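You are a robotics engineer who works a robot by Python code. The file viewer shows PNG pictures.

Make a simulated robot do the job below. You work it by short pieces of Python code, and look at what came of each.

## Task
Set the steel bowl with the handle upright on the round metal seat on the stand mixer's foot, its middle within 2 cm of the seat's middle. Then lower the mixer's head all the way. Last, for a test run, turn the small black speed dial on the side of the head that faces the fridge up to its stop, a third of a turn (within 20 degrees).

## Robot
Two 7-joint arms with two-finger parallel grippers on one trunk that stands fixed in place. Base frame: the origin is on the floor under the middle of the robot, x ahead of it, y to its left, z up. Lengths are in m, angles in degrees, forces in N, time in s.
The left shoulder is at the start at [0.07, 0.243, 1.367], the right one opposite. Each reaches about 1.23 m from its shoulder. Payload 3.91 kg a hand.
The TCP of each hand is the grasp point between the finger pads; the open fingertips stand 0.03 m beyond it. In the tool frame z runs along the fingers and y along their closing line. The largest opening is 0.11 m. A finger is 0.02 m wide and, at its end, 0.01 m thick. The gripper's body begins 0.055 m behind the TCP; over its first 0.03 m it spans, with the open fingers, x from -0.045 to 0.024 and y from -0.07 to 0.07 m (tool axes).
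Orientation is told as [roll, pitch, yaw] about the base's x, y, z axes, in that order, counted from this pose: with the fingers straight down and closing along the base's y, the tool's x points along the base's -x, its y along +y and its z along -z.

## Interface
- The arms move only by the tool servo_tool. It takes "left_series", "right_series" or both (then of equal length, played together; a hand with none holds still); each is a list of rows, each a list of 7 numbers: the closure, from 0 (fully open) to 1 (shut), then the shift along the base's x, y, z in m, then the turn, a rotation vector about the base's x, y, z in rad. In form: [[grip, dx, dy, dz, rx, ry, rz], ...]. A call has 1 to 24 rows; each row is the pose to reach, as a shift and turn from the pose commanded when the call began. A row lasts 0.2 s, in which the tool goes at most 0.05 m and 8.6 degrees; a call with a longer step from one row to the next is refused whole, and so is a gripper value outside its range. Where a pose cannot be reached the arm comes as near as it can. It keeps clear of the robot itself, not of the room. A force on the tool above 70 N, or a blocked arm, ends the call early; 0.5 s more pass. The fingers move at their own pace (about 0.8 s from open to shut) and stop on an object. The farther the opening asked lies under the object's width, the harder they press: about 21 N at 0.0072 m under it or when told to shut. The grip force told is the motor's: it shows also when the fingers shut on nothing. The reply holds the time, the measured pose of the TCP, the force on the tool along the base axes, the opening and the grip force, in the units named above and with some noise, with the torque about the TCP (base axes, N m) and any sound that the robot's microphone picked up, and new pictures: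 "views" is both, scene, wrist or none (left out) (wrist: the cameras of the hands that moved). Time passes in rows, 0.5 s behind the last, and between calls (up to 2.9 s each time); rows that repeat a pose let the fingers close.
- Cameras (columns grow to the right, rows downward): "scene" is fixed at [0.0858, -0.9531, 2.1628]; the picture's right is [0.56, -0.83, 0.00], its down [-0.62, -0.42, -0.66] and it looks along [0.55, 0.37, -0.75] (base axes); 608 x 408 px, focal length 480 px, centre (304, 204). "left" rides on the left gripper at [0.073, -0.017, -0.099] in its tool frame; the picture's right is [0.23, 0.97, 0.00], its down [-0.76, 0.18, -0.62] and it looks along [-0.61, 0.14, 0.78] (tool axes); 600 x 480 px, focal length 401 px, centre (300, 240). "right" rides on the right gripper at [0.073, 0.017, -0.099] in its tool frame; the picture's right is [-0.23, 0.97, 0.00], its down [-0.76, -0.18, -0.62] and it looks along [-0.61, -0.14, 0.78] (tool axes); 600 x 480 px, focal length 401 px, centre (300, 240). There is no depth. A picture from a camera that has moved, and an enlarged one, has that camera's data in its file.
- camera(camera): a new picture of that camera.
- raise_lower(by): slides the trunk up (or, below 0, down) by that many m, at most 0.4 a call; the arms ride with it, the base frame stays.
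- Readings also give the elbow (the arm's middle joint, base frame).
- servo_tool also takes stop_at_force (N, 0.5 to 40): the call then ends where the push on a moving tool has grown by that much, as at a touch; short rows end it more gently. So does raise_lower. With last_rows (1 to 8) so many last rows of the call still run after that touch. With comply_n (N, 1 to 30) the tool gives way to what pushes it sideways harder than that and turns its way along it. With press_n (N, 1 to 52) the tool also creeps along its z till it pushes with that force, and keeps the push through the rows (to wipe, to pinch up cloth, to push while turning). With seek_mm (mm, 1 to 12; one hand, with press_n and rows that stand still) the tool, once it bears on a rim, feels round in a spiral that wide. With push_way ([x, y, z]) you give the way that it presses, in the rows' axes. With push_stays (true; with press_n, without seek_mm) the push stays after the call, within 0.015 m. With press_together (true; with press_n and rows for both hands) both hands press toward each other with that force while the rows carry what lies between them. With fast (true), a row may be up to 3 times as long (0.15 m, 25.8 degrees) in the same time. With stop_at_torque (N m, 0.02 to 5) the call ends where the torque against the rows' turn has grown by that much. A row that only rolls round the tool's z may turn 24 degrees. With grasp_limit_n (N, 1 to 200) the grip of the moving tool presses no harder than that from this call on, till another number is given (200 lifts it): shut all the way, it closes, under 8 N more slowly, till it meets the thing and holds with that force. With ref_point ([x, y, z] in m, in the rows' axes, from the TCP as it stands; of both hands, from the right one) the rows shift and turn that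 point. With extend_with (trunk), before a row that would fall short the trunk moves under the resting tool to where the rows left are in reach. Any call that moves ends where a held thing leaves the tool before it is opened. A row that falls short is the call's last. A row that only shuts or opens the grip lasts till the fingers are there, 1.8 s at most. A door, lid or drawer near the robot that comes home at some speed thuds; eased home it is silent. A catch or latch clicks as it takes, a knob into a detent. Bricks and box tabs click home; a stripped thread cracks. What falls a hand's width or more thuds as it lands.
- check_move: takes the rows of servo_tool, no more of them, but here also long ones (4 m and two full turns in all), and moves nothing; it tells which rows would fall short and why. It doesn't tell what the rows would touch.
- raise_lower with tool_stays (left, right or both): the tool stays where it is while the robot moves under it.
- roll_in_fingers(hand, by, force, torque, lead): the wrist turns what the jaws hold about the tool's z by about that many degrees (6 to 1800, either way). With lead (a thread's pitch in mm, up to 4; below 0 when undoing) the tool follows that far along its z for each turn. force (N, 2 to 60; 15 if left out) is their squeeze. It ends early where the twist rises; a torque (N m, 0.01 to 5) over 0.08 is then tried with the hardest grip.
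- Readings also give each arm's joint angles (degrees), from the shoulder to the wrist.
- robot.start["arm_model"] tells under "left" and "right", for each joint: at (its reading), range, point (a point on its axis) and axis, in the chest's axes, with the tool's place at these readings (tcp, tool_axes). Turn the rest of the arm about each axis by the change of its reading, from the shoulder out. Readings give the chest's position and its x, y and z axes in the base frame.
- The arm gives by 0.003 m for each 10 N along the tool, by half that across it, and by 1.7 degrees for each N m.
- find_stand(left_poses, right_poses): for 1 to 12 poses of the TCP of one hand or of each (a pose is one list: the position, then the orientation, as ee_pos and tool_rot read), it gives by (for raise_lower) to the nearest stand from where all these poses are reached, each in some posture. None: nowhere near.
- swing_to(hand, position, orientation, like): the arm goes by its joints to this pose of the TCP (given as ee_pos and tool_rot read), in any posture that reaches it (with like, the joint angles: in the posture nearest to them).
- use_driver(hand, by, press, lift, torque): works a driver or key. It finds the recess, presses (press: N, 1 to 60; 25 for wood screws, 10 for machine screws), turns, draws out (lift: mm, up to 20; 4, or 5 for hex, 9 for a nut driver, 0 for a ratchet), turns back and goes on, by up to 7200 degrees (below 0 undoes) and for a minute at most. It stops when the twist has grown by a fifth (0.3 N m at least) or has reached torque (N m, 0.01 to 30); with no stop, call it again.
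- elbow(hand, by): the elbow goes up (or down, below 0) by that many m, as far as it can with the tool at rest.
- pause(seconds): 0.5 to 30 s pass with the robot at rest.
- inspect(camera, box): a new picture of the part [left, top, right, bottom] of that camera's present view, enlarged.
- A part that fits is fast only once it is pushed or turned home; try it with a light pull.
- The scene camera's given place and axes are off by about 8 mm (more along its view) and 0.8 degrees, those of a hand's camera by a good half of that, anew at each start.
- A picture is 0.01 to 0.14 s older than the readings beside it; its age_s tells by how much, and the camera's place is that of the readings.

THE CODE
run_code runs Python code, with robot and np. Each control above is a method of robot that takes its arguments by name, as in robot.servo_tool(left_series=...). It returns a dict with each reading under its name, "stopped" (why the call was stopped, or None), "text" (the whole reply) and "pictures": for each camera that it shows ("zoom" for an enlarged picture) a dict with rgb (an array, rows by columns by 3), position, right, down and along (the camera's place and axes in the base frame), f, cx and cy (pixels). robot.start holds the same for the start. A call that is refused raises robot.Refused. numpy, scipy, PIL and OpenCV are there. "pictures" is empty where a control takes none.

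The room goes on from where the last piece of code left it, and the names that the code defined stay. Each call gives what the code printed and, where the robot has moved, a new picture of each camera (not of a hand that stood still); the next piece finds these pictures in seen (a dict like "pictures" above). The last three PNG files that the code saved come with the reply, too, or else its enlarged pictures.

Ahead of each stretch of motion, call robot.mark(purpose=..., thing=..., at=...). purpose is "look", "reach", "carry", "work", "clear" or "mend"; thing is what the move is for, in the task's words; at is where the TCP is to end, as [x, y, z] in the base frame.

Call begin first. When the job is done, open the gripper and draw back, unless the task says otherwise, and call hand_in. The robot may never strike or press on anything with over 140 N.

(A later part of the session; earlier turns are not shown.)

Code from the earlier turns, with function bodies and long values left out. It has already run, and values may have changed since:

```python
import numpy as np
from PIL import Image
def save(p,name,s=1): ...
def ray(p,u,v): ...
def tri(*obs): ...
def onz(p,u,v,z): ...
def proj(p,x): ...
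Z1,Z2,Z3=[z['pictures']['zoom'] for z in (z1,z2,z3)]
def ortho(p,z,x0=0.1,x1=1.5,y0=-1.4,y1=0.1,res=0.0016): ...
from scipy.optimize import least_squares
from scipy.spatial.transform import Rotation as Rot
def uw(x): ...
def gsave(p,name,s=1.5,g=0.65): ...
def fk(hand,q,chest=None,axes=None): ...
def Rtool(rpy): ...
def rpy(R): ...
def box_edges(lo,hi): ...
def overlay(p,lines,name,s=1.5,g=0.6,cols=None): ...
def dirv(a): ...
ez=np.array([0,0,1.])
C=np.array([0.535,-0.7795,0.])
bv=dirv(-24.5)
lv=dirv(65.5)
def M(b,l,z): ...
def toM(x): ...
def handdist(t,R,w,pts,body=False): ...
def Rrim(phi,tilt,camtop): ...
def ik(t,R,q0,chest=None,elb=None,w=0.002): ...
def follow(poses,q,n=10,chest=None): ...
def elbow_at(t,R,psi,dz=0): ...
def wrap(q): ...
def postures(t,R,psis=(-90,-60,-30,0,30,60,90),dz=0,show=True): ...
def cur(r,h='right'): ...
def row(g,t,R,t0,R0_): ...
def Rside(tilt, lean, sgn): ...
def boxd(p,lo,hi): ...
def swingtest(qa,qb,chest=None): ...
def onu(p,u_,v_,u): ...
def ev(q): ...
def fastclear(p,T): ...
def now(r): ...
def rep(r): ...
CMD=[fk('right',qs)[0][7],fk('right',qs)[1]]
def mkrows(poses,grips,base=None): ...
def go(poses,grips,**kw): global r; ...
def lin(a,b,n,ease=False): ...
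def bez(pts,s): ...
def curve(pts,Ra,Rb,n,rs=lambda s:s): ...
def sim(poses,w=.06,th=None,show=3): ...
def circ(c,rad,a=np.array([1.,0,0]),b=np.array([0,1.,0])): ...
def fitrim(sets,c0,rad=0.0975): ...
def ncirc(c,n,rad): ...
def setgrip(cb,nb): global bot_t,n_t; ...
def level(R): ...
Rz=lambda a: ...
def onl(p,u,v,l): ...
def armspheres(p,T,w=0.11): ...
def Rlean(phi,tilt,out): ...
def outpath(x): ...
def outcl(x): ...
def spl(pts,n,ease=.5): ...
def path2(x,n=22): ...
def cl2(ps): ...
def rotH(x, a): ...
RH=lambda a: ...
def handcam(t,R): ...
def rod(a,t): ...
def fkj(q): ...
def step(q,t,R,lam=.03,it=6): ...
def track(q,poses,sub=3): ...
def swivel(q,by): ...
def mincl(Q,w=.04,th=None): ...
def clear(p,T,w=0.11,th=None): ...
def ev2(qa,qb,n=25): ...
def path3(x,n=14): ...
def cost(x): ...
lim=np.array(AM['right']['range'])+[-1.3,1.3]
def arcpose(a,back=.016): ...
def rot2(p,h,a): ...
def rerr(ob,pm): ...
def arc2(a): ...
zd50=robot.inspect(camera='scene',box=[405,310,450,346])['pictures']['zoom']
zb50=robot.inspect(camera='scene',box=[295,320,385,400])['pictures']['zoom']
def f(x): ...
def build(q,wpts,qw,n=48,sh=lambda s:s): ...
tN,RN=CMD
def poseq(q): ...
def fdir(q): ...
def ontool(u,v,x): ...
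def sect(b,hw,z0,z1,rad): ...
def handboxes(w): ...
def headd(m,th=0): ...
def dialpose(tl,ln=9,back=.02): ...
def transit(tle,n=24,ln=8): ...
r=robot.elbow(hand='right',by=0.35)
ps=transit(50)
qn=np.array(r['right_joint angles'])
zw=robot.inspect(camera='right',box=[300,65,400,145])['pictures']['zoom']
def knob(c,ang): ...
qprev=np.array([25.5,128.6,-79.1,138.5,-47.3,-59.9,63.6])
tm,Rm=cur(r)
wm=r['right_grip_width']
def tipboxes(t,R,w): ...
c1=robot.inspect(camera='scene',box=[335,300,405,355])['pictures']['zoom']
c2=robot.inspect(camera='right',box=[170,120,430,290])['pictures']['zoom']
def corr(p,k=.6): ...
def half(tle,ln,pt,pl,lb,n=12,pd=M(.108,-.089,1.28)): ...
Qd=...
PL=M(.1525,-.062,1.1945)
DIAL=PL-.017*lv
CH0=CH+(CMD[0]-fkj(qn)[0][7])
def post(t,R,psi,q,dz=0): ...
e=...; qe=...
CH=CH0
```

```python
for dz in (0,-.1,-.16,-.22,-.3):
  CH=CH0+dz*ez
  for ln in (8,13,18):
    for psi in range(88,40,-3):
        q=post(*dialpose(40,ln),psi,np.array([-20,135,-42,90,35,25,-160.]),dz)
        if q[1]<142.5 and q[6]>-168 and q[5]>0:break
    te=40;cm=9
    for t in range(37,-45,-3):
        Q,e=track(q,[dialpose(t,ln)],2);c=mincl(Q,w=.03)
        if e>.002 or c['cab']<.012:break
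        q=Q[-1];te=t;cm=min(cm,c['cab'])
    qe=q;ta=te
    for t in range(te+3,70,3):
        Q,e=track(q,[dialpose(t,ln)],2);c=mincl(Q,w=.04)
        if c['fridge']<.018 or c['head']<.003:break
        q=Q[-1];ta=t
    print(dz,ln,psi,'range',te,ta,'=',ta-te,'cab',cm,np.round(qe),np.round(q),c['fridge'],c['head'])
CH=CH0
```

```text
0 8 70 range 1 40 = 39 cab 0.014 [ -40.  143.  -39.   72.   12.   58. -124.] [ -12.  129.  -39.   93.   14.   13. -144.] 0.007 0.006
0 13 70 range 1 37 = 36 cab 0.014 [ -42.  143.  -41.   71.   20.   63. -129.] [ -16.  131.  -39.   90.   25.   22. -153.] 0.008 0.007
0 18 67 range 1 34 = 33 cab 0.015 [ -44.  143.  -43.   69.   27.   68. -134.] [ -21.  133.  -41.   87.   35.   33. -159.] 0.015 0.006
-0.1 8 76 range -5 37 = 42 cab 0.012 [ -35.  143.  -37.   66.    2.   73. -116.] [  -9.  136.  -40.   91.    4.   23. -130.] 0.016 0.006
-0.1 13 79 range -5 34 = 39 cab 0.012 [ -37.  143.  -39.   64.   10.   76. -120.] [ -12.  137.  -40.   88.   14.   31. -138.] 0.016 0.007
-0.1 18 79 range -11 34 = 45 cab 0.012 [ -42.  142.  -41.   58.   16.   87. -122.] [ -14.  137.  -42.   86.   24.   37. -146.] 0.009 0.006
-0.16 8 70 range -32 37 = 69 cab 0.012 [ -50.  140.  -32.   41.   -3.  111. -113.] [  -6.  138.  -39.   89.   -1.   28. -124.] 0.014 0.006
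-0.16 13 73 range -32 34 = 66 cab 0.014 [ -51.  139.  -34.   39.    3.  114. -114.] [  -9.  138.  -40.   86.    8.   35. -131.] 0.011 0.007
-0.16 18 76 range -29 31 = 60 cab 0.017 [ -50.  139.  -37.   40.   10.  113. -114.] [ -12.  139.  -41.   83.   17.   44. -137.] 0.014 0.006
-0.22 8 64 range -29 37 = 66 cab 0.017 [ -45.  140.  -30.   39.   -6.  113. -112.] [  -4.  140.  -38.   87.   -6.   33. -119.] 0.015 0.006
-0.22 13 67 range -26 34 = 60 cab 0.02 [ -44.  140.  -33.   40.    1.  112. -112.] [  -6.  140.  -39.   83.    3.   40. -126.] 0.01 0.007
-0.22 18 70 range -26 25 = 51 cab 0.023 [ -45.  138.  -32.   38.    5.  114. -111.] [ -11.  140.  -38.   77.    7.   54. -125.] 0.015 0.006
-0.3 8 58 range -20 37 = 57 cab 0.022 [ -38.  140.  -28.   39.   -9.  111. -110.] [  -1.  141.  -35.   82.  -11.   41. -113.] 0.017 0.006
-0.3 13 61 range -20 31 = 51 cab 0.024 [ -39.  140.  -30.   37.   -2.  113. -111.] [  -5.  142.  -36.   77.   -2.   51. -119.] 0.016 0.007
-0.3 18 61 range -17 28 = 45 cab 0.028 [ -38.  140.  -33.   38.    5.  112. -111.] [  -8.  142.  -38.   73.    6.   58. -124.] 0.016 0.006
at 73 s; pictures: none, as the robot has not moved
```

```python
def half(tle,ln,tbump,lb,n=13,pd=M(.108,-.091,1.28),lat=-.04):
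    t0_=CMD[0];pp,ee,L=spl([t0_,t0_+.1*bv+lat*lv+.01*ez,pd],n,.15);e0=.548;out=[]
    for p,e in zip(pp,ee):
        e=min(e,1);tl0=83.6+(50-83.6)*e0;l0=8*e0*e0
        out.append((p,Rside(tl0+(tle-tl0)*e+tbump*4*e*(1-e),l0+(ln-l0)*e+lb*4*e*(1-e),-1)@Rz(-180*(e0+(1-e0)*e))))
    return out
for tbump in (4,8,12):
  for lb in (-2,-6,-10):
    p2=half(52,10,tbump,lb)
    for mx in (144.7,143.7):
        lim[1,1]=mx;Q2,e=track(qn if mx>144 else swivel(qn,-.008)[-1],p2,2);d,Rd=dialpose(49,10);Qd,e=track(Q2[-1],lin(p2[-1],(d,Rd),4));a,b=mincl(Q2,w=.046),mincl(Qd)
        print(tbump,lb,mx,np.round(Q2[-1]),a['fridge'],a['head'],'dial',np.round(Qd[-1]),b['fridge'],b['head'])
lim[1,1]=144.7
```

```text
4 -2 144.7 [ -10.  138.  -48.   99. -103.  -22.  -24.] 0.006 0.014 dial [ -17.  133.  -43.   96. -102.  -19.  -25.] 0.016 0.007
4 -2 143.7 [ -10.  138.  -48.   99. -103.  -22.  -24.] 0.006 0.014 dial [ -17.  132.  -43.   96. -102.  -19.  -25.] 0.016 0.007
4 -6 144.7 [  -6.  136.  -47.   99. -108.  -18.  -21.] -0.007 0.013 dial [ -13.  130.  -42.   96. -108.  -16.  -22.] 0.009 0.007
4 -6 143.7 [  -7.  136.  -48.   99. -108.  -19.  -22.] -0.012 0.012 dial [ -14.  130.  -42.   96. -108.  -16.  -23.] 0.01 0.007
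4 -10 144.7 [ 30. 117. -51.  99. -69.  17. -83.] -0.054 0.015 dial [ 22. 111. -47.  96. -73.  16. -80.] -0.054 0.007
4 -10 143.7 [ 29. 117. -50.  99. -68.  16. -83.] -0.054 0.015 dial [ 22. 111. -47.  96. -72.  16. -80.] -0.054 0.007
8 -2 144.7 [-13. 140. -49.  99. -98. -25. -26.] 0.009 0.014 dial [-20. 135. -44.  96. -97. -23. -27.] 0.023 0.007
8 -2 143.7 [-13. 140. -49.  99. -98. -25. -26.] 0.009 0.014 dial [-20. 135. -44.  96. -98. -23. -27.] 0.023 0.007
8 -6 144.7 [ -10.  138.  -48.   99. -102.  -22.  -25.] 0.01 0.014 dial [ -17.  133.  -43.   96. -102.  -19.  -26.] 0.017 0.007
8 -6 143.7 [ -10.  138.  -48.   99. -103.  -22.  -24.] 0.009 0.014 dial [ -17.  133.  -43.   96. -102.  -19.  -25.] 0.016 0.007
8 -10 144.7 [ 34. 115. -52.  99. -73.  19. -80.] -0.054 0.014 dial [ 28. 109. -50.  96. -78.  19. -77.] -0.054 0.007
8 -10 143.7 [ 34. 115. -52.  99. -73.  19. -80.] -0.054 0.014 dial [ 28. 109. -50.  96. -77.  19. -77.] -0.054 0.007
12 -2 144.7 [-16. 142. -50.  99. -96. -28. -27.] 0.01 0.014 dial [-22. 137. -44.  96. -95. -25. -28.] 0.026 0.007
12 -2 143.7 [-15. 141. -50.  99. -97. -27. -26.] 0.01 0.014 dial [-21. 136. -44.  96. -96. -24. -28.] 0.025 0.007
12 -6 144.7 [-14. 141. -49.  99. -98. -26. -26.] 0.016 0.014 dial [-21. 136. -44.  96. -97. -23. -27.] 0.024 0.007
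12 -6 143.7 [-13. 140. -49.  99. -98. -26. -26.] 0.015 0.014 dial [-20. 135. -44.  96. -97. -23. -27.] 0.023 0.007
12 -10 144.7 [  -8.  136.  -48.   99. -106.  -19.  -23.] -0.002 0.014 dial [ -14.  131.  -42.   96. -106.  -17.  -23.] 0.011 0.007
12 -10 143.7 [  -7.  136.  -48.   99. -107.  -19.  -22.] -0.003 0.014 dial [ -14.  131.  -42.   96. -107.  -16.  -23.] 0.011 0.007
at 73 s; pictures: none, as the robot has not moved
```

```python
for tle,ln,tbump,lb,lat in ((52,6,12,-2,-.01),(54,5,12,-2,0),(54,5,12,0,0),(55,4,10,0,0),(55,4,14,0,0),(55,7,12,0,0.01),(55,7,12,-3,0.01)):
    p2=half(tle,ln,tbump,lb,lat=lat,pd=M(.112,-.089,1.283))
    Q2,e=track(qn,p2,2);d,Rd=dialpose(49,8);Qd,e=track(Q2[-1],lin(p2[-1],(d,Rd),4));a,b=mincl(Q2,w=.046),mincl(Qd)
    print(tle,ln,tbump,lb,lat,np.round(Q2[-1]),round(Q2[:,5].max()),a['fridge'],a['head'],'dial',np.round(Qd[-1]),b['fridge'],b['head'])
```

```text
52 6 12 -2 -0.01 [-14. 141. -48. 100. -91. -22. -31.] -22 0.032 0.009 dial [-21. 136. -43.  96. -93. -21. -31.] 0.036 0.005
54 5 12 -2 0 [-13. 141. -48. 101. -84. -21. -40.] -21 0.033 0.007 dial [-21. 136. -44.  96. -92. -22. -31.] 0.035 0.005
54 5 12 0 0 [-15. 142. -49. 101. -83. -23. -39.] -23 0.033 0.007 dial [-23. 138. -44.  96. -90. -24. -31.] 0.039 0.005
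55 4 10 0 0 [-15. 142. -48. 102. -78. -23. -44.] -23 0.035 0.007 dial [-23. 137. -44.  96. -91. -23. -31.] 0.039 0.005
55 4 14 0 0 [-15. 142. -49. 102. -78. -23. -44.] -23 0.035 0.008 dial [-23. 138. -44.  96. -91. -24. -31.] 0.039 0.005
55 7 12 0 0.01 [-16. 142. -50. 101. -84. -27. -37.] -26 0.031 0.005 dial [-25. 139. -45.  96. -89. -26. -31.] 0.035 0.005
55 7 12 -3 0.01 [-13. 141. -49. 101. -85. -24. -38.] -24 0.028 0.005 dial [-22. 137. -44.  96. -91. -23. -31.] 0.032 0.005
at 73 s; pictures: none, as the robot has not moved
```

```python
p2=half(54,6,12,0,lat=-.008,pd=M(.11,-.089,1.29));Q2,e=track(qn,p2,2);a=mincl(Q2,w=.046);print(np.round(Q2[-1]),a)
ck=robot.check_move(right_series=mkrows(p2,.58))['text'];print(ck)
if a['fridge']>.025 and a['head']>.01 and 'short' not in ck:
    robot.mark(purpose='reach',thing='small black speed dial',at=dialpose(49,8)[0].tolist())
    go(p2,.58)
    zh=robot.inspect(camera='scene',box=[320,275,500,408])['pictures']['zoom'];gsave(zh,'o1.png')
    Wp=robot.camera(camera='right')['pictures']['right'];overlay(corr(Wp),knob(PL,0),'o2.png',2,.5)
```

```text
[-15. 143. -49. 101. -86. -24. -36.] {'fridge': 0.028, 'cab': 0.123, 'counter': 0.335, 'head': 0.012, 'armhead': 0.095}
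every row is in reach
stopped: stopped in row 13 (right hand): the arm was blocked (forearm on something outside); the commanded pose is now the measured one
time: 77.7
right_ee_pos: [0.6038, -0.8961, 1.3026]
right_tool_rot: [55.9, 5.3, -111.0]
right_ft_force: [-0.3, -0.1, 0.0]
right_ft_torque: [0.01, 0.01, -0.05]
right_grip_width: 0.0468
right_finger_force: 0.0
right_joint angles: [8.7, 128.3, -44.9, 102.7, -76.5, -1.0, -60.1]
right_elbow: [0.048, -0.6827, 1.6807]
right joints allow a turn about the tool's z of: [360.0, -200.0]
the right forearm leant on something, up to 29 N
trunk travel left (down, up): [-0.809, 0.131]
chest position: [0.0095, -0.0058, 1.364]
stops so far: 1
stopped in row 13 (right hand): the arm was blocked (forearm on something outside); the commanded pose is now the measured one
at 78 s; pictures: scene, right, o1.png, o2.png
```

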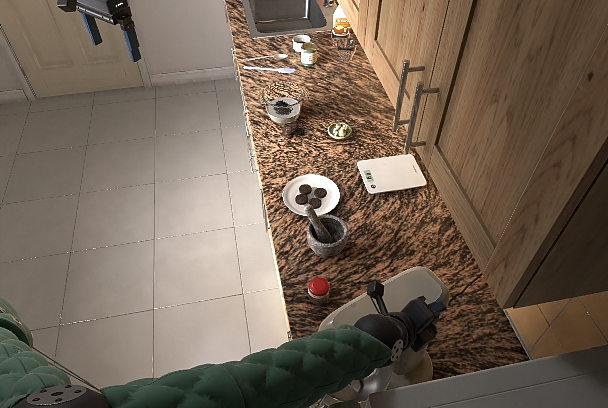

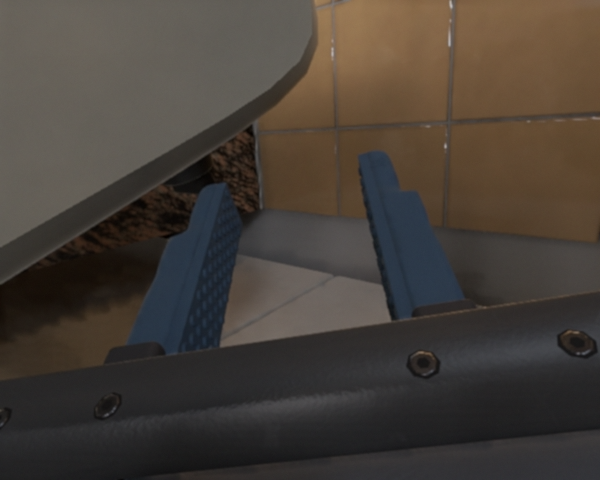

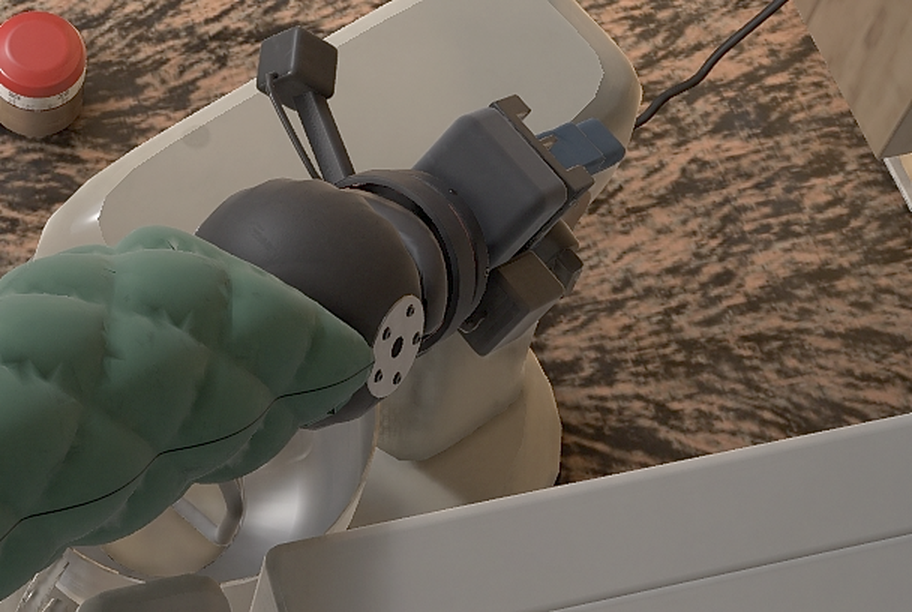

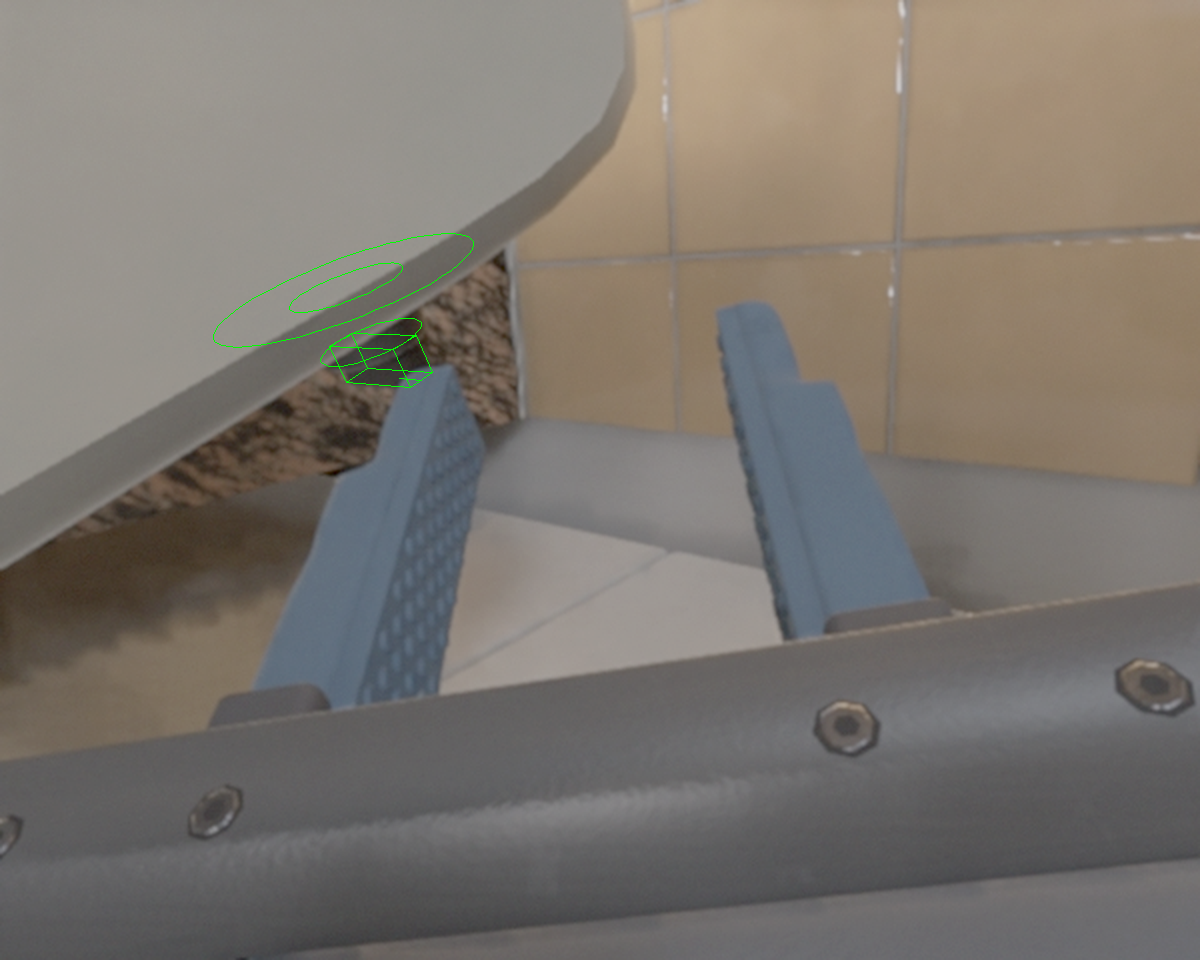

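```python
qD=np.array(r['right_joint angles']);print(clear(*fkj(qD)[:2],w=.046),CMD[0]-fkj(qD)[0][7])
def track2(q,poses,qs_,k,sub=2):
    out=[];prev=poseq(q);em=0
    for ps_ in poses:
        for t,R in lin(prev,ps_,sub):
            if q[1]>qs_:
                nv=np.linalg.svd(fkj(q)[2])[2][-1];q_=q-nv*nv[1]*k*(q[1]-qs_)
                if abs(q_[4])<163.3:q=q_
            q,e=step(q,t,R,it=3)
        em=max(em,e);prev=ps_;out.append(q.copy())
    return np.array(out),em
lim[1,1]=148.3
print('actual C',qn,'D',qD)
for qs_,k in ((100,.02),(120,.04),(120,.08),(130,.08),(130,.15),(135,.15),(135,.3),(138,.3),(138,.6),(141,1.)):
    print(qs_,k,np.round(track2(qprev,ps[:13],qs_,k)[0][-1]),np.round(track2(qn,p2,qs_,k)[0][-2]))
a=robot.inspect(camera='scene',box=[280,220,520,408])['pictures']['zoom']
im=np.concatenate([np.asarray(Z1['rgb'])[300:],np.asarray(a['rgb'])[300:]]);Image.fromarray(im.astype(np.uint8)).resize((1216,432),Image.LANCZOS).save('o1.png')
```

```text
{'fridge': 0.003, 'cab': 0.118, 'counter': 0.349, 'head': 0.012, 'armhead': 0.11} [ 0.0004 -0.0016 -0.0015]
actual C [ 14.7 142.5 -58.2 124.3 -42.5 -23.2 -12.8] D [  8.7 128.3 -44.9 102.7 -76.5  -1.  -60.1]
100 0.02 [  7. 146. -58. 124. -50. -28.  -1.] [ -9. 140. -49. 103. -77. -22. -43.]
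120 0.04 [  7. 146. -58. 124. -50. -28.  -1.] [ -9. 140. -49. 103. -77. -22. -43.]
120 0.08 [  7. 146. -58. 124. -50. -28.  -1.] [ -5. 137. -48. 103. -78. -18. -46.]
130 0.08 [  7. 146. -58. 124. -50. -28.  -1.] [ -9. 140. -49. 103. -77. -22. -43.]
130 0.15 [  7. 146. -58. 124. -50. -28.  -1.] [ -6. 138. -48. 103. -78. -18. -45.]
135 0.15 [  7. 146. -58. 124. -50. -28.  -1.] [ -9. 140. -49. 103. -77. -22. -43.]
135 0.3 [  7. 146. -58. 124. -50. -28.  -1.] [ -5. 138. -48. 103. -78. -18. -45.]
138 0.3 [  7. 146. -58. 124. -50. -28.  -1.] [ -9. 140. -49. 103. -77. -22. -43.]
138 0.6 [  8. 146. -58. 124. -50. -28.  -2.] [ -6. 138. -48. 103. -78. -19. -45.]
141 1.0 [  8. 146. -58. 124. -50. -28.  -2.] [-11. 141. -49. 103. -77. -24. -42.]
at 78 s; pictures: o1.png
```

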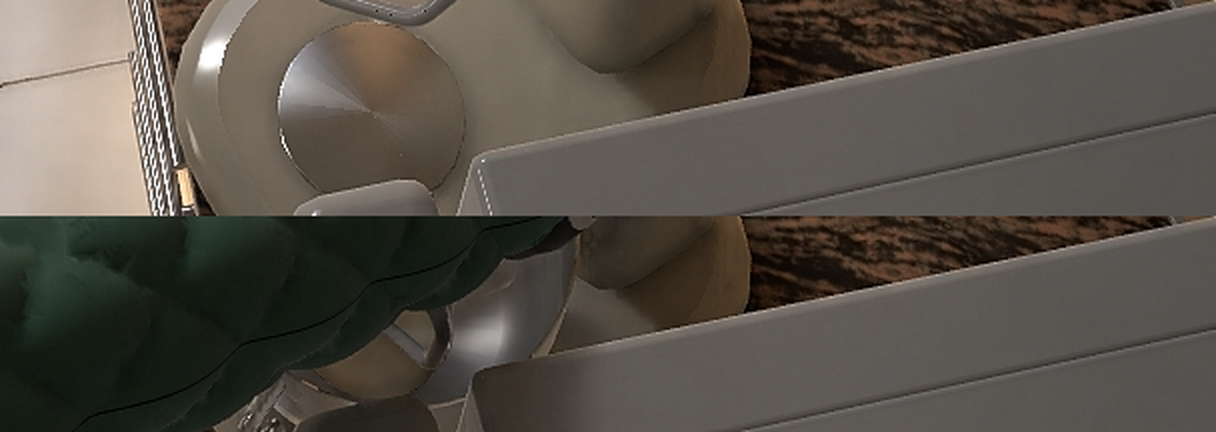

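```python
for qs_,k in ((100,.08),(100,.15),(120,.2),(120,.3),(127,.3),(127,.5),(132,.6),(132,1.),(135,1.),(137,1.),(137,2.),(139,3.),(141,6.)):
    print(qs_,k,np.round(track2(qprev,ps[:13],qs_,k)[0][-1]),np.round(track2(qn,p2,qs_,k)[0][-2]))
```

```text
100 0.08 [  8. 146. -58. 124. -50. -28.  -1.] [  3. 132. -47. 103. -77. -10. -53.]
100 0.15 [  9. 145. -58. 124. -49. -27.  -3.] [  8. 129. -47. 103. -67.  -5. -67.]
120 0.2 [  8. 146. -58. 124. -50. -28.  -1.] [  5. 131. -47. 103. -75.  -8. -56.]
120 0.3 [  9. 145. -58. 124. -49. -27.  -3.] [  8. 129. -47. 103. -69.  -5. -65.]
127 0.3 [  8. 146. -58. 124. -50. -28.  -2.] [  4. 132. -47. 103. -76.  -9. -55.]
127 0.5 [ 10. 145. -58. 124. -48. -26.  -5.] [  8. 129. -47. 103. -69.  -5. -64.]
132 0.6 [  9. 145. -58. 124. -49. -27.  -4.] [  5. 131. -47. 103. -75.  -8. -56.]
132 1.0 [ 14. 143. -58. 124. -44. -24. -11.] [  7. 129. -47. 103. -70.  -6. -63.]
135 1.0 [ 11. 144. -58. 124. -47. -26.  -6.] [  3. 132. -47. 103. -77. -10. -53.]
137 1.0 [ 10. 145. -58. 124. -49. -27.  -4.] [ -2. 135. -47. 103. -78. -15. -48.]
137 2.0 [ 15. 143. -58. 124. -43. -23. -13.] [  0. 134. -47. 103. -78. -12. -50.]
139 3.0 [ 15. 142. -58. 124. -43. -23. -13.] [ -5. 137. -48. 103. -78. -18. -46.]
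141 6.0 [ 15. 142. -58. 124. -42. -23. -14.] [-10. 140. -49. 103. -77. -22. -43.]
at 78 s; pictures: none, as the robot has not moved
```

```python
def post2(t,R,q2,q):
    def f(q):
        p,T,_,_=fkj(q);return np.concatenate([p[7]-t,0.3*Rot.from_matrix(T@R.T).as_rotvec(),[.003*(q[1]-q2)]])
    return least_squares(f,q).x
for dz in (0,.125):
  CH=CH0+dz*ez
  for q2 in (127,132):
    for ln in (6,12,16):
        s=''
        for tl in (8,20,30,40,48):
            q=post2(*dialpose(tl,ln),q2,np.array([-20,130,-35,85,-150,-30,30.]));c=clear(*fkj(q)[:2],w=.04)
            s+=f" |{tl}: q5 {q[4]:.0f} q6 {q[5]:.0f} f{c['fridge']*1e3:.0f} c{min(99,c['cab']*1e3):.0f}"
        print(dz,q2,ln,s)
CH=CH0
for tl in (20,25,30,35):
    print(tl,[ (ln,bk,round(float(headd(toM(np.concatenate([np.linspace(*e,9) for lo,hi in handboxes(.046)[:5] for e in box_edges(lo,hi)])@dialpose(tl,ln,bk)[1].T+dialpose(tl,ln,bk)[0])).min()),4)) for ln in (8,12) for bk in (-.005,-.012)])
```

```text
0 127 6  |8: q5 -209 q6 -52 f63 c32 |20: q5 -208 q6 -37 f45 c66 |30: q5 -206 q6 -24 f29 c98 |40: q5 -193 q6 -11 f15 c99 |48: q5 -120 q6 -5 f4 c99
0 127 12  |8: q5 -198 q6 -53 f51 c30 |20: q5 -195 q6 -39 f33 c63 |30: q5 -188 q6 -27 f17 c94 |40: q5 -166 q6 -17 f3 c99 |48: q5 -128 q6 -14 f-6 c99
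0 127 16  |8: q5 -192 q6 -55 f43 c29 |20: q5 -187 q6 -41 f25 c61 |30: q5 -177 q6 -31 f10 c92 |40: q5 -157 q6 -22 f-4 c99 |48: q5 -128 q6 -20 f-12 c99
0 132 6  |8: q5 -197 q6 -49 f81 c31 |20: q5 -194 q6 -34 f63 c66 |30: q5 -185 q6 -22 f49 c98 |40: q5 -153 q6 -12 f36 c99 |48: q5 -99 q6 -12 f27 c99
0 132 12  |8: q5 -186 q6 -52 f68 c28 |20: q5 -180 q6 -38 f50 c62 |30: q5 -168 q6 -27 f36 c94 |40: q5 -141 q6 -20 f25 c99 |48: q5 -110 q6 -20 f16 c99
0 132 16  |8: q5 -180 q6 -55 f59 c28 |20: q5 -172 q6 -41 f42 c60 |30: q5 -160 q6 -32 f28 c90 |40: q5 -137 q6 -26 f17 c99 |48: q5 -113 q6 -26 f10 c99
0.125 127 6  |8: q5 -197 q6 -41 f85 c27 |20: q5 -190 q6 -26 f69 c62 |30: q5 -168 q6 -15 f56 c95 |40: q5 -105 q6 -11 f45 c99 |48: q5 -72 q6 -19 f38 c99
0.125 127 12  |8: q5 -185 q6 -44 f70 c24 |20: q5 -174 q6 -31 f54 c58 |30: q5 -152 q6 -22 f42 c89 |40: q5 -114 q6 -20 f32 c99 |48: q5 -88 q6 -25 f26 c99
0.125 127 16  |8: q5 -178 q6 -47 f60 c24 |20: q5 -166 q6 -35 f45 c55 |30: q5 -146 q6 -27 f33 c86 |40: q5 -116 q6 -26 f24 c99 |48: q5 -95 q6 -30 f18 c99
0.125 132 6  |8: q5 -183 q6 -40 f96 c26 |20: q5 -170 q6 -26 f80 c61 |30: q5 -141 q6 -17 f69 c94 |40: q5 -95 q6 -18 f60 c99 |48: q5 -71 q6 -25 f55 c99
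0.125 132 12  |8: q5 -171 q6 -45 f79 c23 |20: q5 -157 q6 -32 f64 c57 |30: q5 -133 q6 -26 f53 c88 |40: q5 -103 q6 -26 f43 c99 |48: q5 -83 q6 -32 f37 c99
0.125 132 16  |8: q5 -164 q6 -48 f67 c23 |20: q5 -150 q6 -37 f52 c54 |30: q5 -130 q6 -32 f41 c85 |40: q5 -105 q6 -32 f32 c99 |48: q5 -88 q6 -37 f25 c99
20 [(8, -0.005, 0.0022), (8, -0.012, 0.0012), (12, -0.005, 0.0059), (12, -0.012, 0.0045)]
25 [(8, -0.005, 0.0022), (8, -0.012, 0.0012), (12, -0.005, 0.0059), (12, -0.012, 0.0045)]
30 [(8, -0.005, 0.0022), (8, -0.012, 0.0012), (12, -0.005, 0.0059), (12, -0.012, 0.0045)]
35 [(8, -0.005, 0.0022), (8, -0.012, 0.0012), (12, -0.005, 0.0059), (12, -0.012, 0.0045)]
at 78 s; pictures: none, as the robot has not moved
```

```python
CH=CH0+.125*ez;tU=CMD[0]+.125*ez;RU=CMD[1]
TL,LN=30,12;Rd=Rside(TL,LN,1);rad=Rside(TL,0,1)[:,2];yv=Rd[:,1];print(toM(C+yv))
d0=DIAL-.025*Rd[:,2];pre=d0-.045*rad-.004*lv
for by in (0,.03,.05,.07):
    Qs=swivel(qD,by) if by else qD[None];qa=Qs[-1];print(by,np.round(qa),len(Qs))
    pa=curve([tU,pre-.07*rad,pre],RU,Rd,10,lambda s:1-(1-s)**1.5)
    for m_ in ((132,1.),(127,.5),(150,0)):
        Q,e=track2(qa,pa,*m_);Qb,e2=track2(Q[-1],lin(pa[-1],(d0,Rd),4)+lin((d0,Rd),(d0+.037*rad,Rd),14),*m_)
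        print('   ',m_,np.round(Q[-1]),mincl(Q,w=.046),np.round(Qb[-1]),mincl(Qb,w=.046)['fridge'])
CH=CH0
```

```text
[ 0.866 -0.     0.5  ]
0 [  9. 128. -45. 103. -76.  -1. -60.] 1
    (132, 1.0) [ 24. 105. -47.  90. -66.  36. -86.] {'fridge': -0.029, 'cab': 0.054, 'counter': 0.301, 'head': 0.012, 'armhead': 0.128} [ 22.  96. -44.  83. -73.  38. -86.] -0.054
    (127, 0.5) [ 24. 105. -47.  90. -66.  36. -86.] {'fridge': -0.029, 'cab': 0.054, 'counter': 0.301, 'head': 0.012, 'armhead': 0.128} [ 22.  96. -44.  83. -73.  38. -86.] -0.054
    (150, 0) [ 24. 105. -47.  90. -66.  36. -86.] {'fridge': -0.029, 'cab': 0.054, 'counter': 0.301, 'head': 0.012, 'armhead': 0.128} [ 22.  96. -44.  83. -73.  38. -86.] -0.054
0.03 [  2. 133. -45. 103. -86.  -8. -46.] 12
    (132, 1.0) [ -31.  136.  -42.   90. -131.  -28.   11.] {'fridge': 0.036, 'cab': 0.054, 'counter': 0.301, 'head': 0.012, 'armhead': 0.128} [ -40.  130.  -33.   83. -134.  -25.   13.] 0.043
    (127, 0.5) [ -31.  136.  -42.   90. -131.  -28.   11.] {'fridge': 0.037, 'cab': 0.054, 'counter': 0.301, 'head': 0.012, 'armhead': 0.128} [ -38.  128.  -31.   83. -141.  -24.   18.] 0.043
    (150, 0) [ -37.  141.  -45.   90. -117.  -34.    3.] {'fridge': 0.037, 'cab': 0.054, 'counter': 0.301, 'head': 0.012, 'armhead': 0.128} [ -46.  136.  -37.   83. -117.  -32.    3.] 0.046
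0.05 [ -3. 136. -46. 103. -84. -12. -44.] 16
    (132, 1.0) [ -31.  136.  -42.   90. -131.  -28.   11.] {'fridge': 0.037, 'cab': 0.054, 'counter': 0.301, 'head': 0.012, 'armhead': 0.128} [ -40.  130.  -33.   83. -134.  -26.   13.] 0.043
    (127, 0.5) [ -31.  136.  -42.   90. -130.  -28.   10.] {'fridge': 0.037, 'cab': 0.054, 'counter': 0.301, 'head': 0.012, 'armhead': 0.128} [ -38.  128.  -31.   83. -141.  -24.   18.] 0.043
    (150, 0) [ -38.  141.  -45.   90. -116.  -35.    2.] {'fridge': 0.037, 'cab': 0.054, 'counter': 0.301, 'head': 0.012, 'armhead': 0.128} [ -47.  137.  -38.   83. -116.  -33.    3.] 0.046
0.07 [ -8. 140. -47. 103. -82. -19. -41.] 21
    (132, 1.0) [ -31.  136.  -42.   90. -131.  -28.   11.] {'fridge': 0.037, 'cab': 0.054, 'counter': 0.301, 'head': 0.012, 'armhead': 0.128} [ -40.  130.  -33.   83. -134.  -26.   13.] 0.043
    (127, 0.5) [ -32.  136.  -42.   90. -130.  -28.   10.] {'fridge': 0.037, 'cab': 0.054, 'counter': 0.301, 'head': 0.012, 'armhead': 0.128} [ -38.  128.  -31.   83. -141.  -24.   18.] 0.044
    (150, 0) [ -39.  142.  -46.   90. -114.  -36.    1.] {'fridge': 0.037, 'cab': 0.054, 'counter': 0.301, 'head': 0.012, 'armhead': 0.128} [ -48.  138.  -38.   83. -113.  -34.    2.] 0.046
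at 78 s; pictures: none, as the robot has not moved
```

```python
robot.mark(purpose='mend',thing='small black speed dial',at=tU.tolist())
r=robot.elbow(hand='right',by=0.07);rep(r)
if r['right_joint angles'][1]>133:
    r=robot.raise_lower(by=0.12);rep(r)
CMD[:]=cur(r);qn=np.array(r['right_joint angles']);CH=CH+(CMD[0]-fkj(qn)[0][7]);print(CH,clear(*fkj(qn)[:2],w=.046))
```

```text
stopped: None
time: 78.5
right_ee_pos: [0.604, -0.8958, 1.3026]
right_tool_rot: [55.9, 5.4, -111.0]
right_ft_force: [-0.4, 0.1, -0.7]
right_ft_torque: [-0.01, 0.0, 0.0]
right_grip_width: 0.0468
right_finger_force: 0.1
right_joint angles: [8.9, 128.2, -45.0, 102.7, -76.5, -0.9, -60.2]
right_elbow: [0.0486, -0.6842, 1.6767]
right hand out of reach, approached as far as the arm can: row 1
trunk travel left (down, up): [-0.809, 0.131]
chest position: [0.0094, -0.0055, 1.3641]
stops so far: 1
[ 0.0175 -0.0108  1.357 ] {'fridge': 0.002, 'cab': 0.118, 'counter': 0.348, 'head': 0.012, 'armhead': 0.108}
at 78 s; pictures: scene
```

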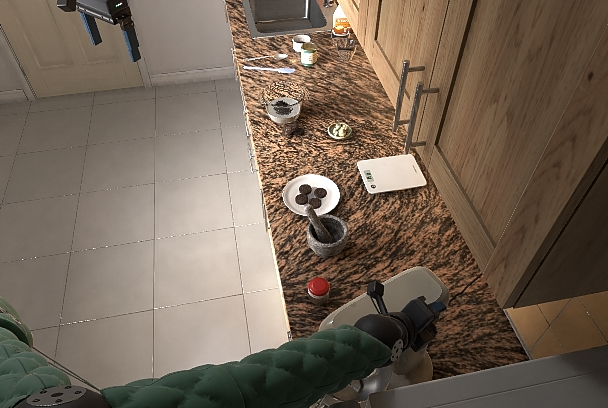

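```python
r=robot.raise_lower(by=0.12);rep(r)
CMD[:]=cur(r);qn=np.array(r['right_joint angles']);CH=CH+(CMD[0]-fkj(qn)[0][7]);print(CH,toM(CMD[0]),clear(*fkj(qn)[:2],w=.046))
for tp,tl,ln in ((M(.112,-.07,1.37),56,12),(M(.112,-.07,1.37),60,12),(M(.112,-.06,1.37),58,14),(M(.112,-.08,1.37),60,10)):
    pa=lin(CMD,(tp,Rside(tl,ln,1)),5);Q,e=track2(qn,pa,132,1.);Qs=swivel(Q[-1],.09);print(tl,ln,np.round(Q[-1]),mincl(Q,w=.046),np.round(Qs[-1]))
```

```text
stopped: None
time: 80.5
right_ee_pos: [0.6029, -0.8961, 1.4213]
right_tool_rot: [55.9, 5.4, -111.0]
right_ft_force: [0.7, 0.2, 0.3]
right_ft_torque: [-0.02, 0.0, -0.01]
right_grip_width: 0.0468
right_finger_force: 0.0
right_joint angles: [9.0, 128.0, -45.1, 102.7, -73.6, -1.0, -63.2]
right_elbow: [0.0461, -0.6853, 1.7967]
trunk travel left (down, up): [-0.929, 0.011]
chest position: [0.0108, -0.0083, 1.484]
stops so far: 1
[ 0.0165 -0.011   1.4776] [ 0.1101 -0.0779  1.4213] {'fridge': 0.068, 'cab': 0.04, 'counter': 0.466, 'head': 0.122, 'armhead': 0.223}
56 12 [ 29. 115. -52. 101. -74.   9. -78.] {'fridge': 0.014, 'cab': 0.048, 'counter': 0.415, 'head': 0.07, 'armhead': 0.175} [  14.  121.  -47.  101.   25.    3. -171.]
60 12 [ 23. 117. -52. 102. -82.   1. -69.] {'fridge': 0.011, 'cab': 0.048, 'counter': 0.416, 'head': 0.07, 'armhead': 0.165} [ 22. 117. -51. 102. -68.   0. -83.]
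58 14 [ 33. 113. -55. 102. -74.   9. -81.] {'fridge': 0.007, 'cab': 0.048, 'counter': 0.415, 'head': 0.069, 'armhead': 0.168} [  18.  119.  -49.  102.   22.    3. -171.]
60 10 [ 10. 123. -48. 102. -78.  -8. -67.] {'fridge': 0.019, 'cab': 0.047, 'counter': 0.416, 'head': 0.072, 'armhead': 0.167} [-15. 138. -48. 102. -76. -31. -50.]
at 80 s; pictures: scene, right, left
```

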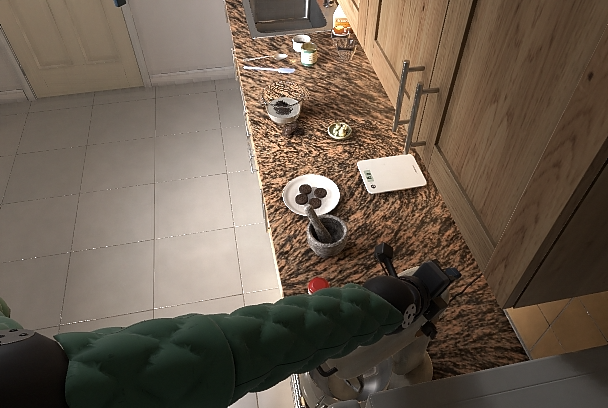

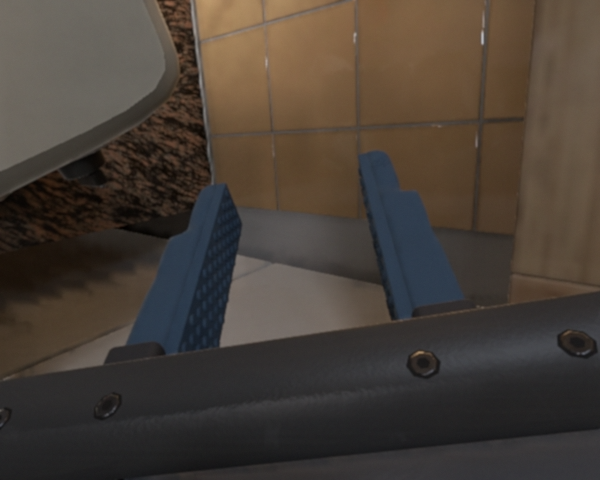

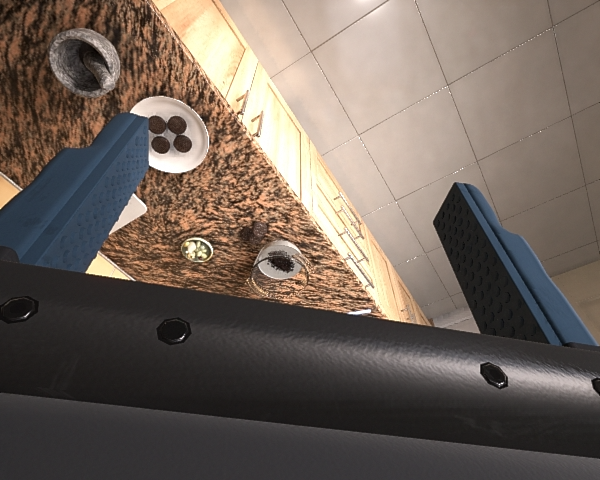

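```python
tU,RU=CMD
for tp,tl,ln in ((M(.112,-.085,1.38),50,-5),(M(.112,-.085,1.38),46,-8),(M(.112,-.09,1.38),48,-10),(M(.112,-.085,1.38),44,-4),(M(.112,-.085,1.38),42,-10),(M(.112,-.085,1.38),52,-10),(M(.112,-.085,1.36),46,-6),(M(.112,-.085,1.36),35,0)):
    pa=lin(CMD,(tp,Rside(tl,ln,1)),5);Q,e=track2(qn,pa,132,1.);print(toM(tp),tl,ln,np.round(Q[-1]),mincl(Q,w=.046))
    pb=curve([tp,pre-.06*rad,pre],pa[-1][1],Rd,9);Q,e=track2(Q[-1],pb,132,1.);print('      ',np.round(Q[-1]),round(Q[:,5].max()),mincl(Q,w=.046))
```

```text
[ 0.112 -0.085  1.38 ] 50 -5 [-16. 142. -45. 103. -52. -12. -68.] {'fridge': 0.073, 'cab': 0.045, 'counter': 0.425, 'head': 0.084, 'armhead': 0.194}
       [  9. 110. -40.  90. -55.  31. -92.] 31 {'fridge': -0.013, 'cab': 0.067, 'counter': 0.301, 'head': 0.012, 'armhead': 0.128}
[ 0.112 -0.085  1.38 ] 46 -8 [-19. 145. -45. 103. -52.  -9. -65.] {'fridge': 0.076, 'cab': 0.045, 'counter': 0.425, 'head': 0.084, 'armhead': 0.202}
       [  9. 110. -40.  90. -54.  30. -93.] 30 {'fridge': -0.012, 'cab': 0.064, 'counter': 0.301, 'head': 0.012, 'armhead': 0.128}
[ 0.112 -0.09   1.38 ] 48 -10 [-20. 146. -45. 104. -40. -12. -76.] {'fridge': 0.076, 'cab': 0.045, 'counter': 0.425, 'head': 0.086, 'armhead': 0.197}
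       [  3. 113. -38.  90. -46.  27. -98.] 27 {'fridge': -0.003, 'cab': 0.065, 'counter': 0.301, 'head': 0.012, 'armhead': 0.128}
[ 0.112 -0.085  1.38 ] 44 -4 [-10. 137. -42. 101. -68.   1. -58.] {'fridge': 0.074, 'cab': 0.045, 'counter': 0.425, 'head': 0.084, 'armhead': 0.209}
       [ 14. 108. -42.  90. -59.  33. -90.] 33 {'fridge': -0.019, 'cab': 0.061, 'counter': 0.301, 'head': 0.012, 'armhead': 0.128}
[ 0.112 -0.085  1.38 ] 42 -10 [-19. 145. -44. 102. -57.  -3. -60.] {'fridge': 0.079, 'cab': 0.045, 'counter': 0.425, 'head': 0.084, 'armhead': 0.21}
       [ 10. 110. -40.  90. -55.  31. -92.] 31 {'fridge': -0.014, 'cab': 0.06, 'counter': 0.301, 'head': 0.012, 'armhead': 0.128}
[ 0.112 -0.085  1.38 ] 52 -10 [-20. 146. -46. 105. -34. -17. -81.] {'fridge': 0.075, 'cab': 0.045, 'counter': 0.425, 'head': 0.085, 'armhead': 0.187}
       [  -0.  114.  -37.   90.  -41.   26. -101.] 26 {'fridge': 0.0, 'cab': 0.07, 'counter': 0.301, 'head': 0.012, 'armhead': 0.128}
[ 0.112 -0.085  1.36 ] 46 -6 [-18. 142. -44. 103. -54.  -9. -65.] {'fridge': 0.073, 'cab': 0.048, 'counter': 0.405, 'head': 0.066, 'armhead': 0.184}
       [ 10. 110. -40.  90. -55.  31. -92.] 31 {'fridge': -0.013, 'cab': 0.073, 'counter': 0.301, 'head': 0.012, 'armhead': 0.128}
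[ 0.112 -0.085  1.36 ] 35 0 [  6. 122. -38.  97. -70.  26. -70.] {'fridge': 0.071, 'cab': 0.047, 'counter': 0.406, 'head': 0.066, 'armhead': 0.211}
       [ 16. 108. -43.  90. -61.  33. -89.] 33 {'fridge': -0.021, 'cab': 0.06, 'counter': 0.301, 'head': 0.012, 'armhead': 0.128}
at 80 s; pictures: none, as the robot has not moved
```

```python
for TL,LN,off in ((22,11,.12),(22,11,.14),(26,11,.14),(18,11,.13)):
    Rd=Rside(TL,LN,1);rad=Rside(TL,0,1)[:,2];d0=DIAL-.025*Rd[:,2];pre=d0-off*rad+.006*lv
    pa=[(p,Rside(56+(TL-56)*s,5+(LN-5)*s**3,1)) for (p,R),s in zip(lin(CMD,(pre,Rd),8),np.linspace(0,1,9)[1:])]
    Q,e=track2(qn,pa,132,1.);print(TL,LN,off,toM(pre),np.round(Q[-1]),fkj(Q[-1])[0][3],mincl(Q,w=.046))
    for by in (.08,.12):
        Qs=swivel(Q[-1],by);Qb,e=track2(Qs[-1],lin((pre,Rd),(d0,Rd),8)+lin((d0,Rd),(d0+.037*rad,Rd),14),127,.5)
        print('    ',by,np.round(Qs[-1]),mincl(Qs[::5])['cab'],np.round(Qb[-1]),mincl(Qb,w=.046))
```

```text
22 11 0.12 [ 0.0984 -0.0778  1.3285] [ 15. 112. -38.  92. -59.  46. -85.] [ 0.0598 -0.7581  1.6621] {'fridge': 0.045, 'cab': 0.049, 'counter': 0.377, 'head': 0.037, 'armhead': 0.203}
     0.08 [ -1. 122. -36.  92. -37.  36. -99.] 0.055 [-22. 111. -19.  81. -42.  33. -99.] {'fridge': -0.002, 'cab': 0.054, 'counter': 0.232, 'head': 0.005, 'armhead': 0.072}
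     0.12 [  -8.  128.  -37.   92.  -21.   33. -110.] 0.055 [ -28.  117.  -22.   81.  -24.   29. -111.] {'fridge': 0.023, 'cab': 0.054, 'counter': 0.232, 'head': 0.005, 'armhead': 0.072}
22 11 0.14 [ 0.0909 -0.0778  1.3471] [ 17. 114. -38.  92. -58.  47. -85.] [ 0.0511 -0.7533  1.6737] {'fridge': 0.058, 'cab': 0.048, 'counter': 0.396, 'head': 0.054, 'armhead': 0.221}
     0.08 [  1. 123. -37.  92. -37.  38. -98.] 0.052 [-22. 110. -19.  81. -44.  33. -98.] {'fridge': -0.004, 'cab': 0.054, 'counter': 0.232, 'head': 0.006, 'armhead': 0.072}
     0.12 [  -6.  129.  -39.   92.  -20.   34. -110.] 0.052 [ -28.  117.  -22.   81.  -23.   29. -111.] {'fridge': 0.024, 'cab': 0.054, 'counter': 0.232, 'head': 0.006, 'armhead': 0.072}
26 11 0.14 [ 0.0804 -0.0778  1.3424] [ 20. 115. -43.  96. -59.  41. -85.] [ 0.0347 -0.7498  1.6795] {'fridge': 0.048, 'cab': 0.049, 'counter': 0.39, 'head': 0.048, 'armhead': 0.211}
     0.08 [   4.  124.  -41.   96.  -37.   32. -100.] 0.07 [-19. 110. -21.  82. -43.  28. -99.] {'fridge': -0.01, 'cab': 0.07, 'counter': 0.231, 'head': 0.005, 'armhead': 0.068}
     0.12 [  -5.  130.  -41.   96.  -16.   28. -115.] 0.07 [ -27.  117.  -24.   82.  -20.   24. -115.] {'fridge': 0.019, 'cab': 0.07, 'counter': 0.231, 'head': 0.005, 'armhead': 0.068}
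18 11 0.13 [ 0.1047 -0.0778  1.3415] [ 12. 112. -33.  89. -58.  53. -85.] [ 0.0726 -0.759   1.6604] {'fridge': 0.061, 'cab': 0.037, 'counter': 0.391, 'head': 0.05, 'armhead': 0.22}
     0.08 [ -2. 121. -33.  89. -38.  43. -96.] 0.037 [-24. 110. -16.  79. -44.  38. -97.] {'fridge': 0.001, 'cab': 0.036, 'counter': 0.233, 'head': 0.006, 'armhead': 0.076}
     0.12 [ -10.  128.  -35.   89.  -23.   39. -107.] 0.037 [ -30.  117.  -20.   79.  -26.   34. -108.] {'fridge': 0.029, 'cab': 0.036, 'counter': 0.233, 'head': 0.006, 'armhead': 0.076}
at 80 s; pictures: none, as the robot has not moved
```

```python
TL,LN,off=22,11,.125
Rd=Rside(TL,LN,1);rad=Rside(TL,0,1)[:,2];yv=Rd[:,1];d0=DIAL-.025*Rd[:,2];pre=d0-off*rad+.003*lv
pa=[(p,Rside(56+(TL-56)*s,5+(LN-5)*s**3,1)) for (p,R),s in zip(lin(CMD,(pre,Rd),8),np.linspace(0,1,9)[1:])]
print(np.degrees(Rot.from_matrix(pa[0][1]@CMD[1].T).magnitude()))
dR=Rot.from_matrix(CMD[1]@Rside(56,5,1).T).as_rotvec()
pa=[(p,Rot.from_rotvec(dR*(1-s)).as_matrix()@R) for (p,R),s in zip(pa,np.linspace(0,1,9)[1:])]
Q,e=track2(qn,pa,132,1.);mc=mincl(Q,w=.046);print(np.round(Q[-1]),mc);ck=robot.check_move(right_series=mkrows(pa,.58))['text'];print(ck)
if mc['fridge']>.035 and 'short' not in ck:
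    robot.mark(purpose='reach',thing='small black speed dial',at=d0.tolist())
    go(pa,.58);qn=np.array(r['right_joint angles']);print(clear(*fkj(qn)[:2],w=.046))
    for by in (.12,.14,.16,.18):
        Qs=swivel(qn,by);Qb,e=track2(Qs[-1],lin((pre,Rd),(d0,Rd),8)+lin((d0,Rd),(d0+.037*rad,Rd),14),127,.5)
        print('    ',by,np.round(Qs[-1]),np.round(Qb[-1]),mincl(Qb,w=.046))
```

```text
4.700193038870333
[ 17. 112. -38.  91. -60.  47. -85.] {'fridge': 0.046, 'cab': 0.049, 'counter': 0.382, 'head': 0.042, 'armhead': 0.208}
every row is in reach
stopped: None
time: 82.6
right_ee_pos: [0.5887, -0.8927, 1.3335]
right_tool_rot: [22.7, 10.4, -110.6]
right_ft_force: [0.8, -0.6, -1.4]
right_ft_torque: [0.02, -0.03, 0.0]
right_grip_width: 0.0468
right_finger_force: 0.0
right_joint angles: [17.5, 112.3, -38.9, 92.1, -59.7, 46.3, -84.5]
right_elbow: [0.0399, -0.7528, 1.6671]
right joints allow a turn about the tool's z of: [330.0, -90.0]
trunk travel left (down, up): [-0.929, 0.011]
chest position: [0.0104, -0.0074, 1.483]
stops so far: 1
{'fridge': 0.047, 'cab': 0.054, 'counter': 0.383, 'head': 0.043, 'armhead': 0.209}
     0.12 [  -6.  128.  -38.   92.  -22.   33. -109.] [ -28.  116.  -22.   81.  -25.   29. -110.] {'fridge': 0.022, 'cab': 0.054, 'counter': 0.232, 'head': 0.007, 'armhead': 0.072}
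     0.14 [ -11.  131.  -39.   92.  -10.   31. -118.] [ -31.  120.  -24.   81.  -13.   28. -118.] {'fridge': 0.034, 'cab': 0.054, 'counter': 0.232, 'head': 0.007, 'armhead': 0.072}
     0.16 [ -16.  135.  -41.   92.    5.   31. -129.] [ -34.  124.  -26.   81.   -1.   27. -127.] {'fridge': 0.047, 'cab': 0.053, 'counter': 0.232, 'head': 0.007, 'armhead': 0.072}
     0.18 [ -27.  144.  -47.   92.   36.   36. -152.] [ -38.  128.  -29.   81.   16.   28. -139.] {'fridge': 0.059, 'cab': 0.053, 'counter': 0.232, 'head': 0.007, 'armhead': 0.072}
at 83 s; pictures: scene, right
```

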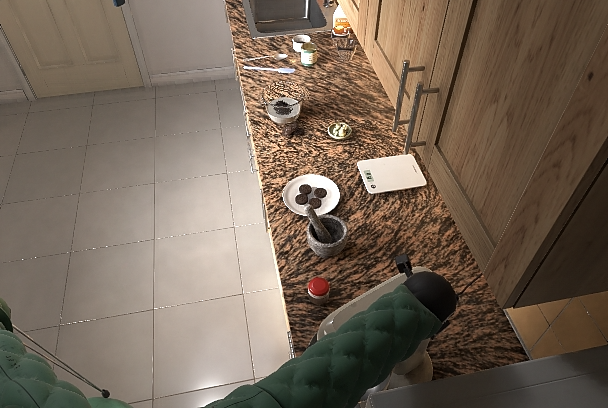

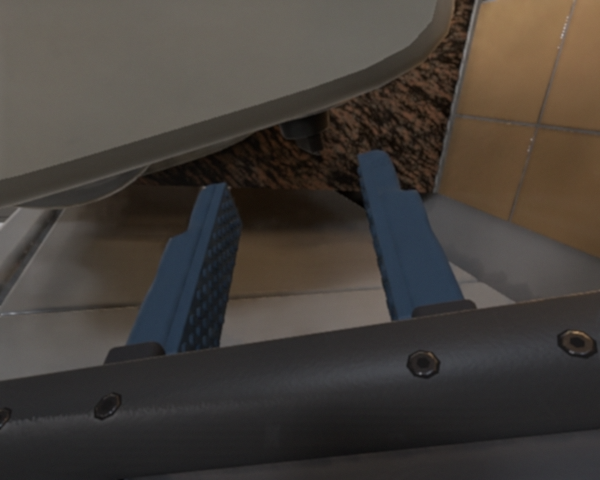

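```python
r=robot.elbow(hand='right',by=0.165);rep(r);qn=np.array(r['right_joint angles'])
Qb,e=track2(qn,lin((pre,Rd),(d0,Rd),8)+lin((d0,Rd),(d0+.037*rad,Rd),14),127,.5);print(np.round(Qb[-1]),mincl(Qb,w=.046))
zw2=robot.inspect(camera='right',box=[240,85,370,189])['pictures']['zoom'];overlay(corr(zw2),knob(PL,0),'o1.png',2,.4)
```

```text
stopped: None
time: 85.0
right_ee_pos: [0.5895, -0.8923, 1.3326]
right_tool_rot: [22.7, 10.4, -110.5]
right_ft_force: [0.1, 0.2, -0.2]
right_ft_torque: [0.01, 0.0, -0.01]
right_grip_width: 0.0468
right_finger_force: 0.0
right_joint angles: [-14.3, 133.8, -40.8, 92.0, 0.4, 31.1, -126.0]
right_elbow: [0.184, -0.6494, 1.82]
trunk travel left (down, up): [-0.929, 0.011]
chest position: [0.0117, -0.0069, 1.4824]
stops so far: 1
[ -33.  122.  -25.   81.   -4.   27. -124.] {'fridge': 0.043, 'cab': 0.053, 'counter': 0.232, 'head': 0.007, 'armhead': 0.072}
at 85 s; pictures: scene, o1.png
```

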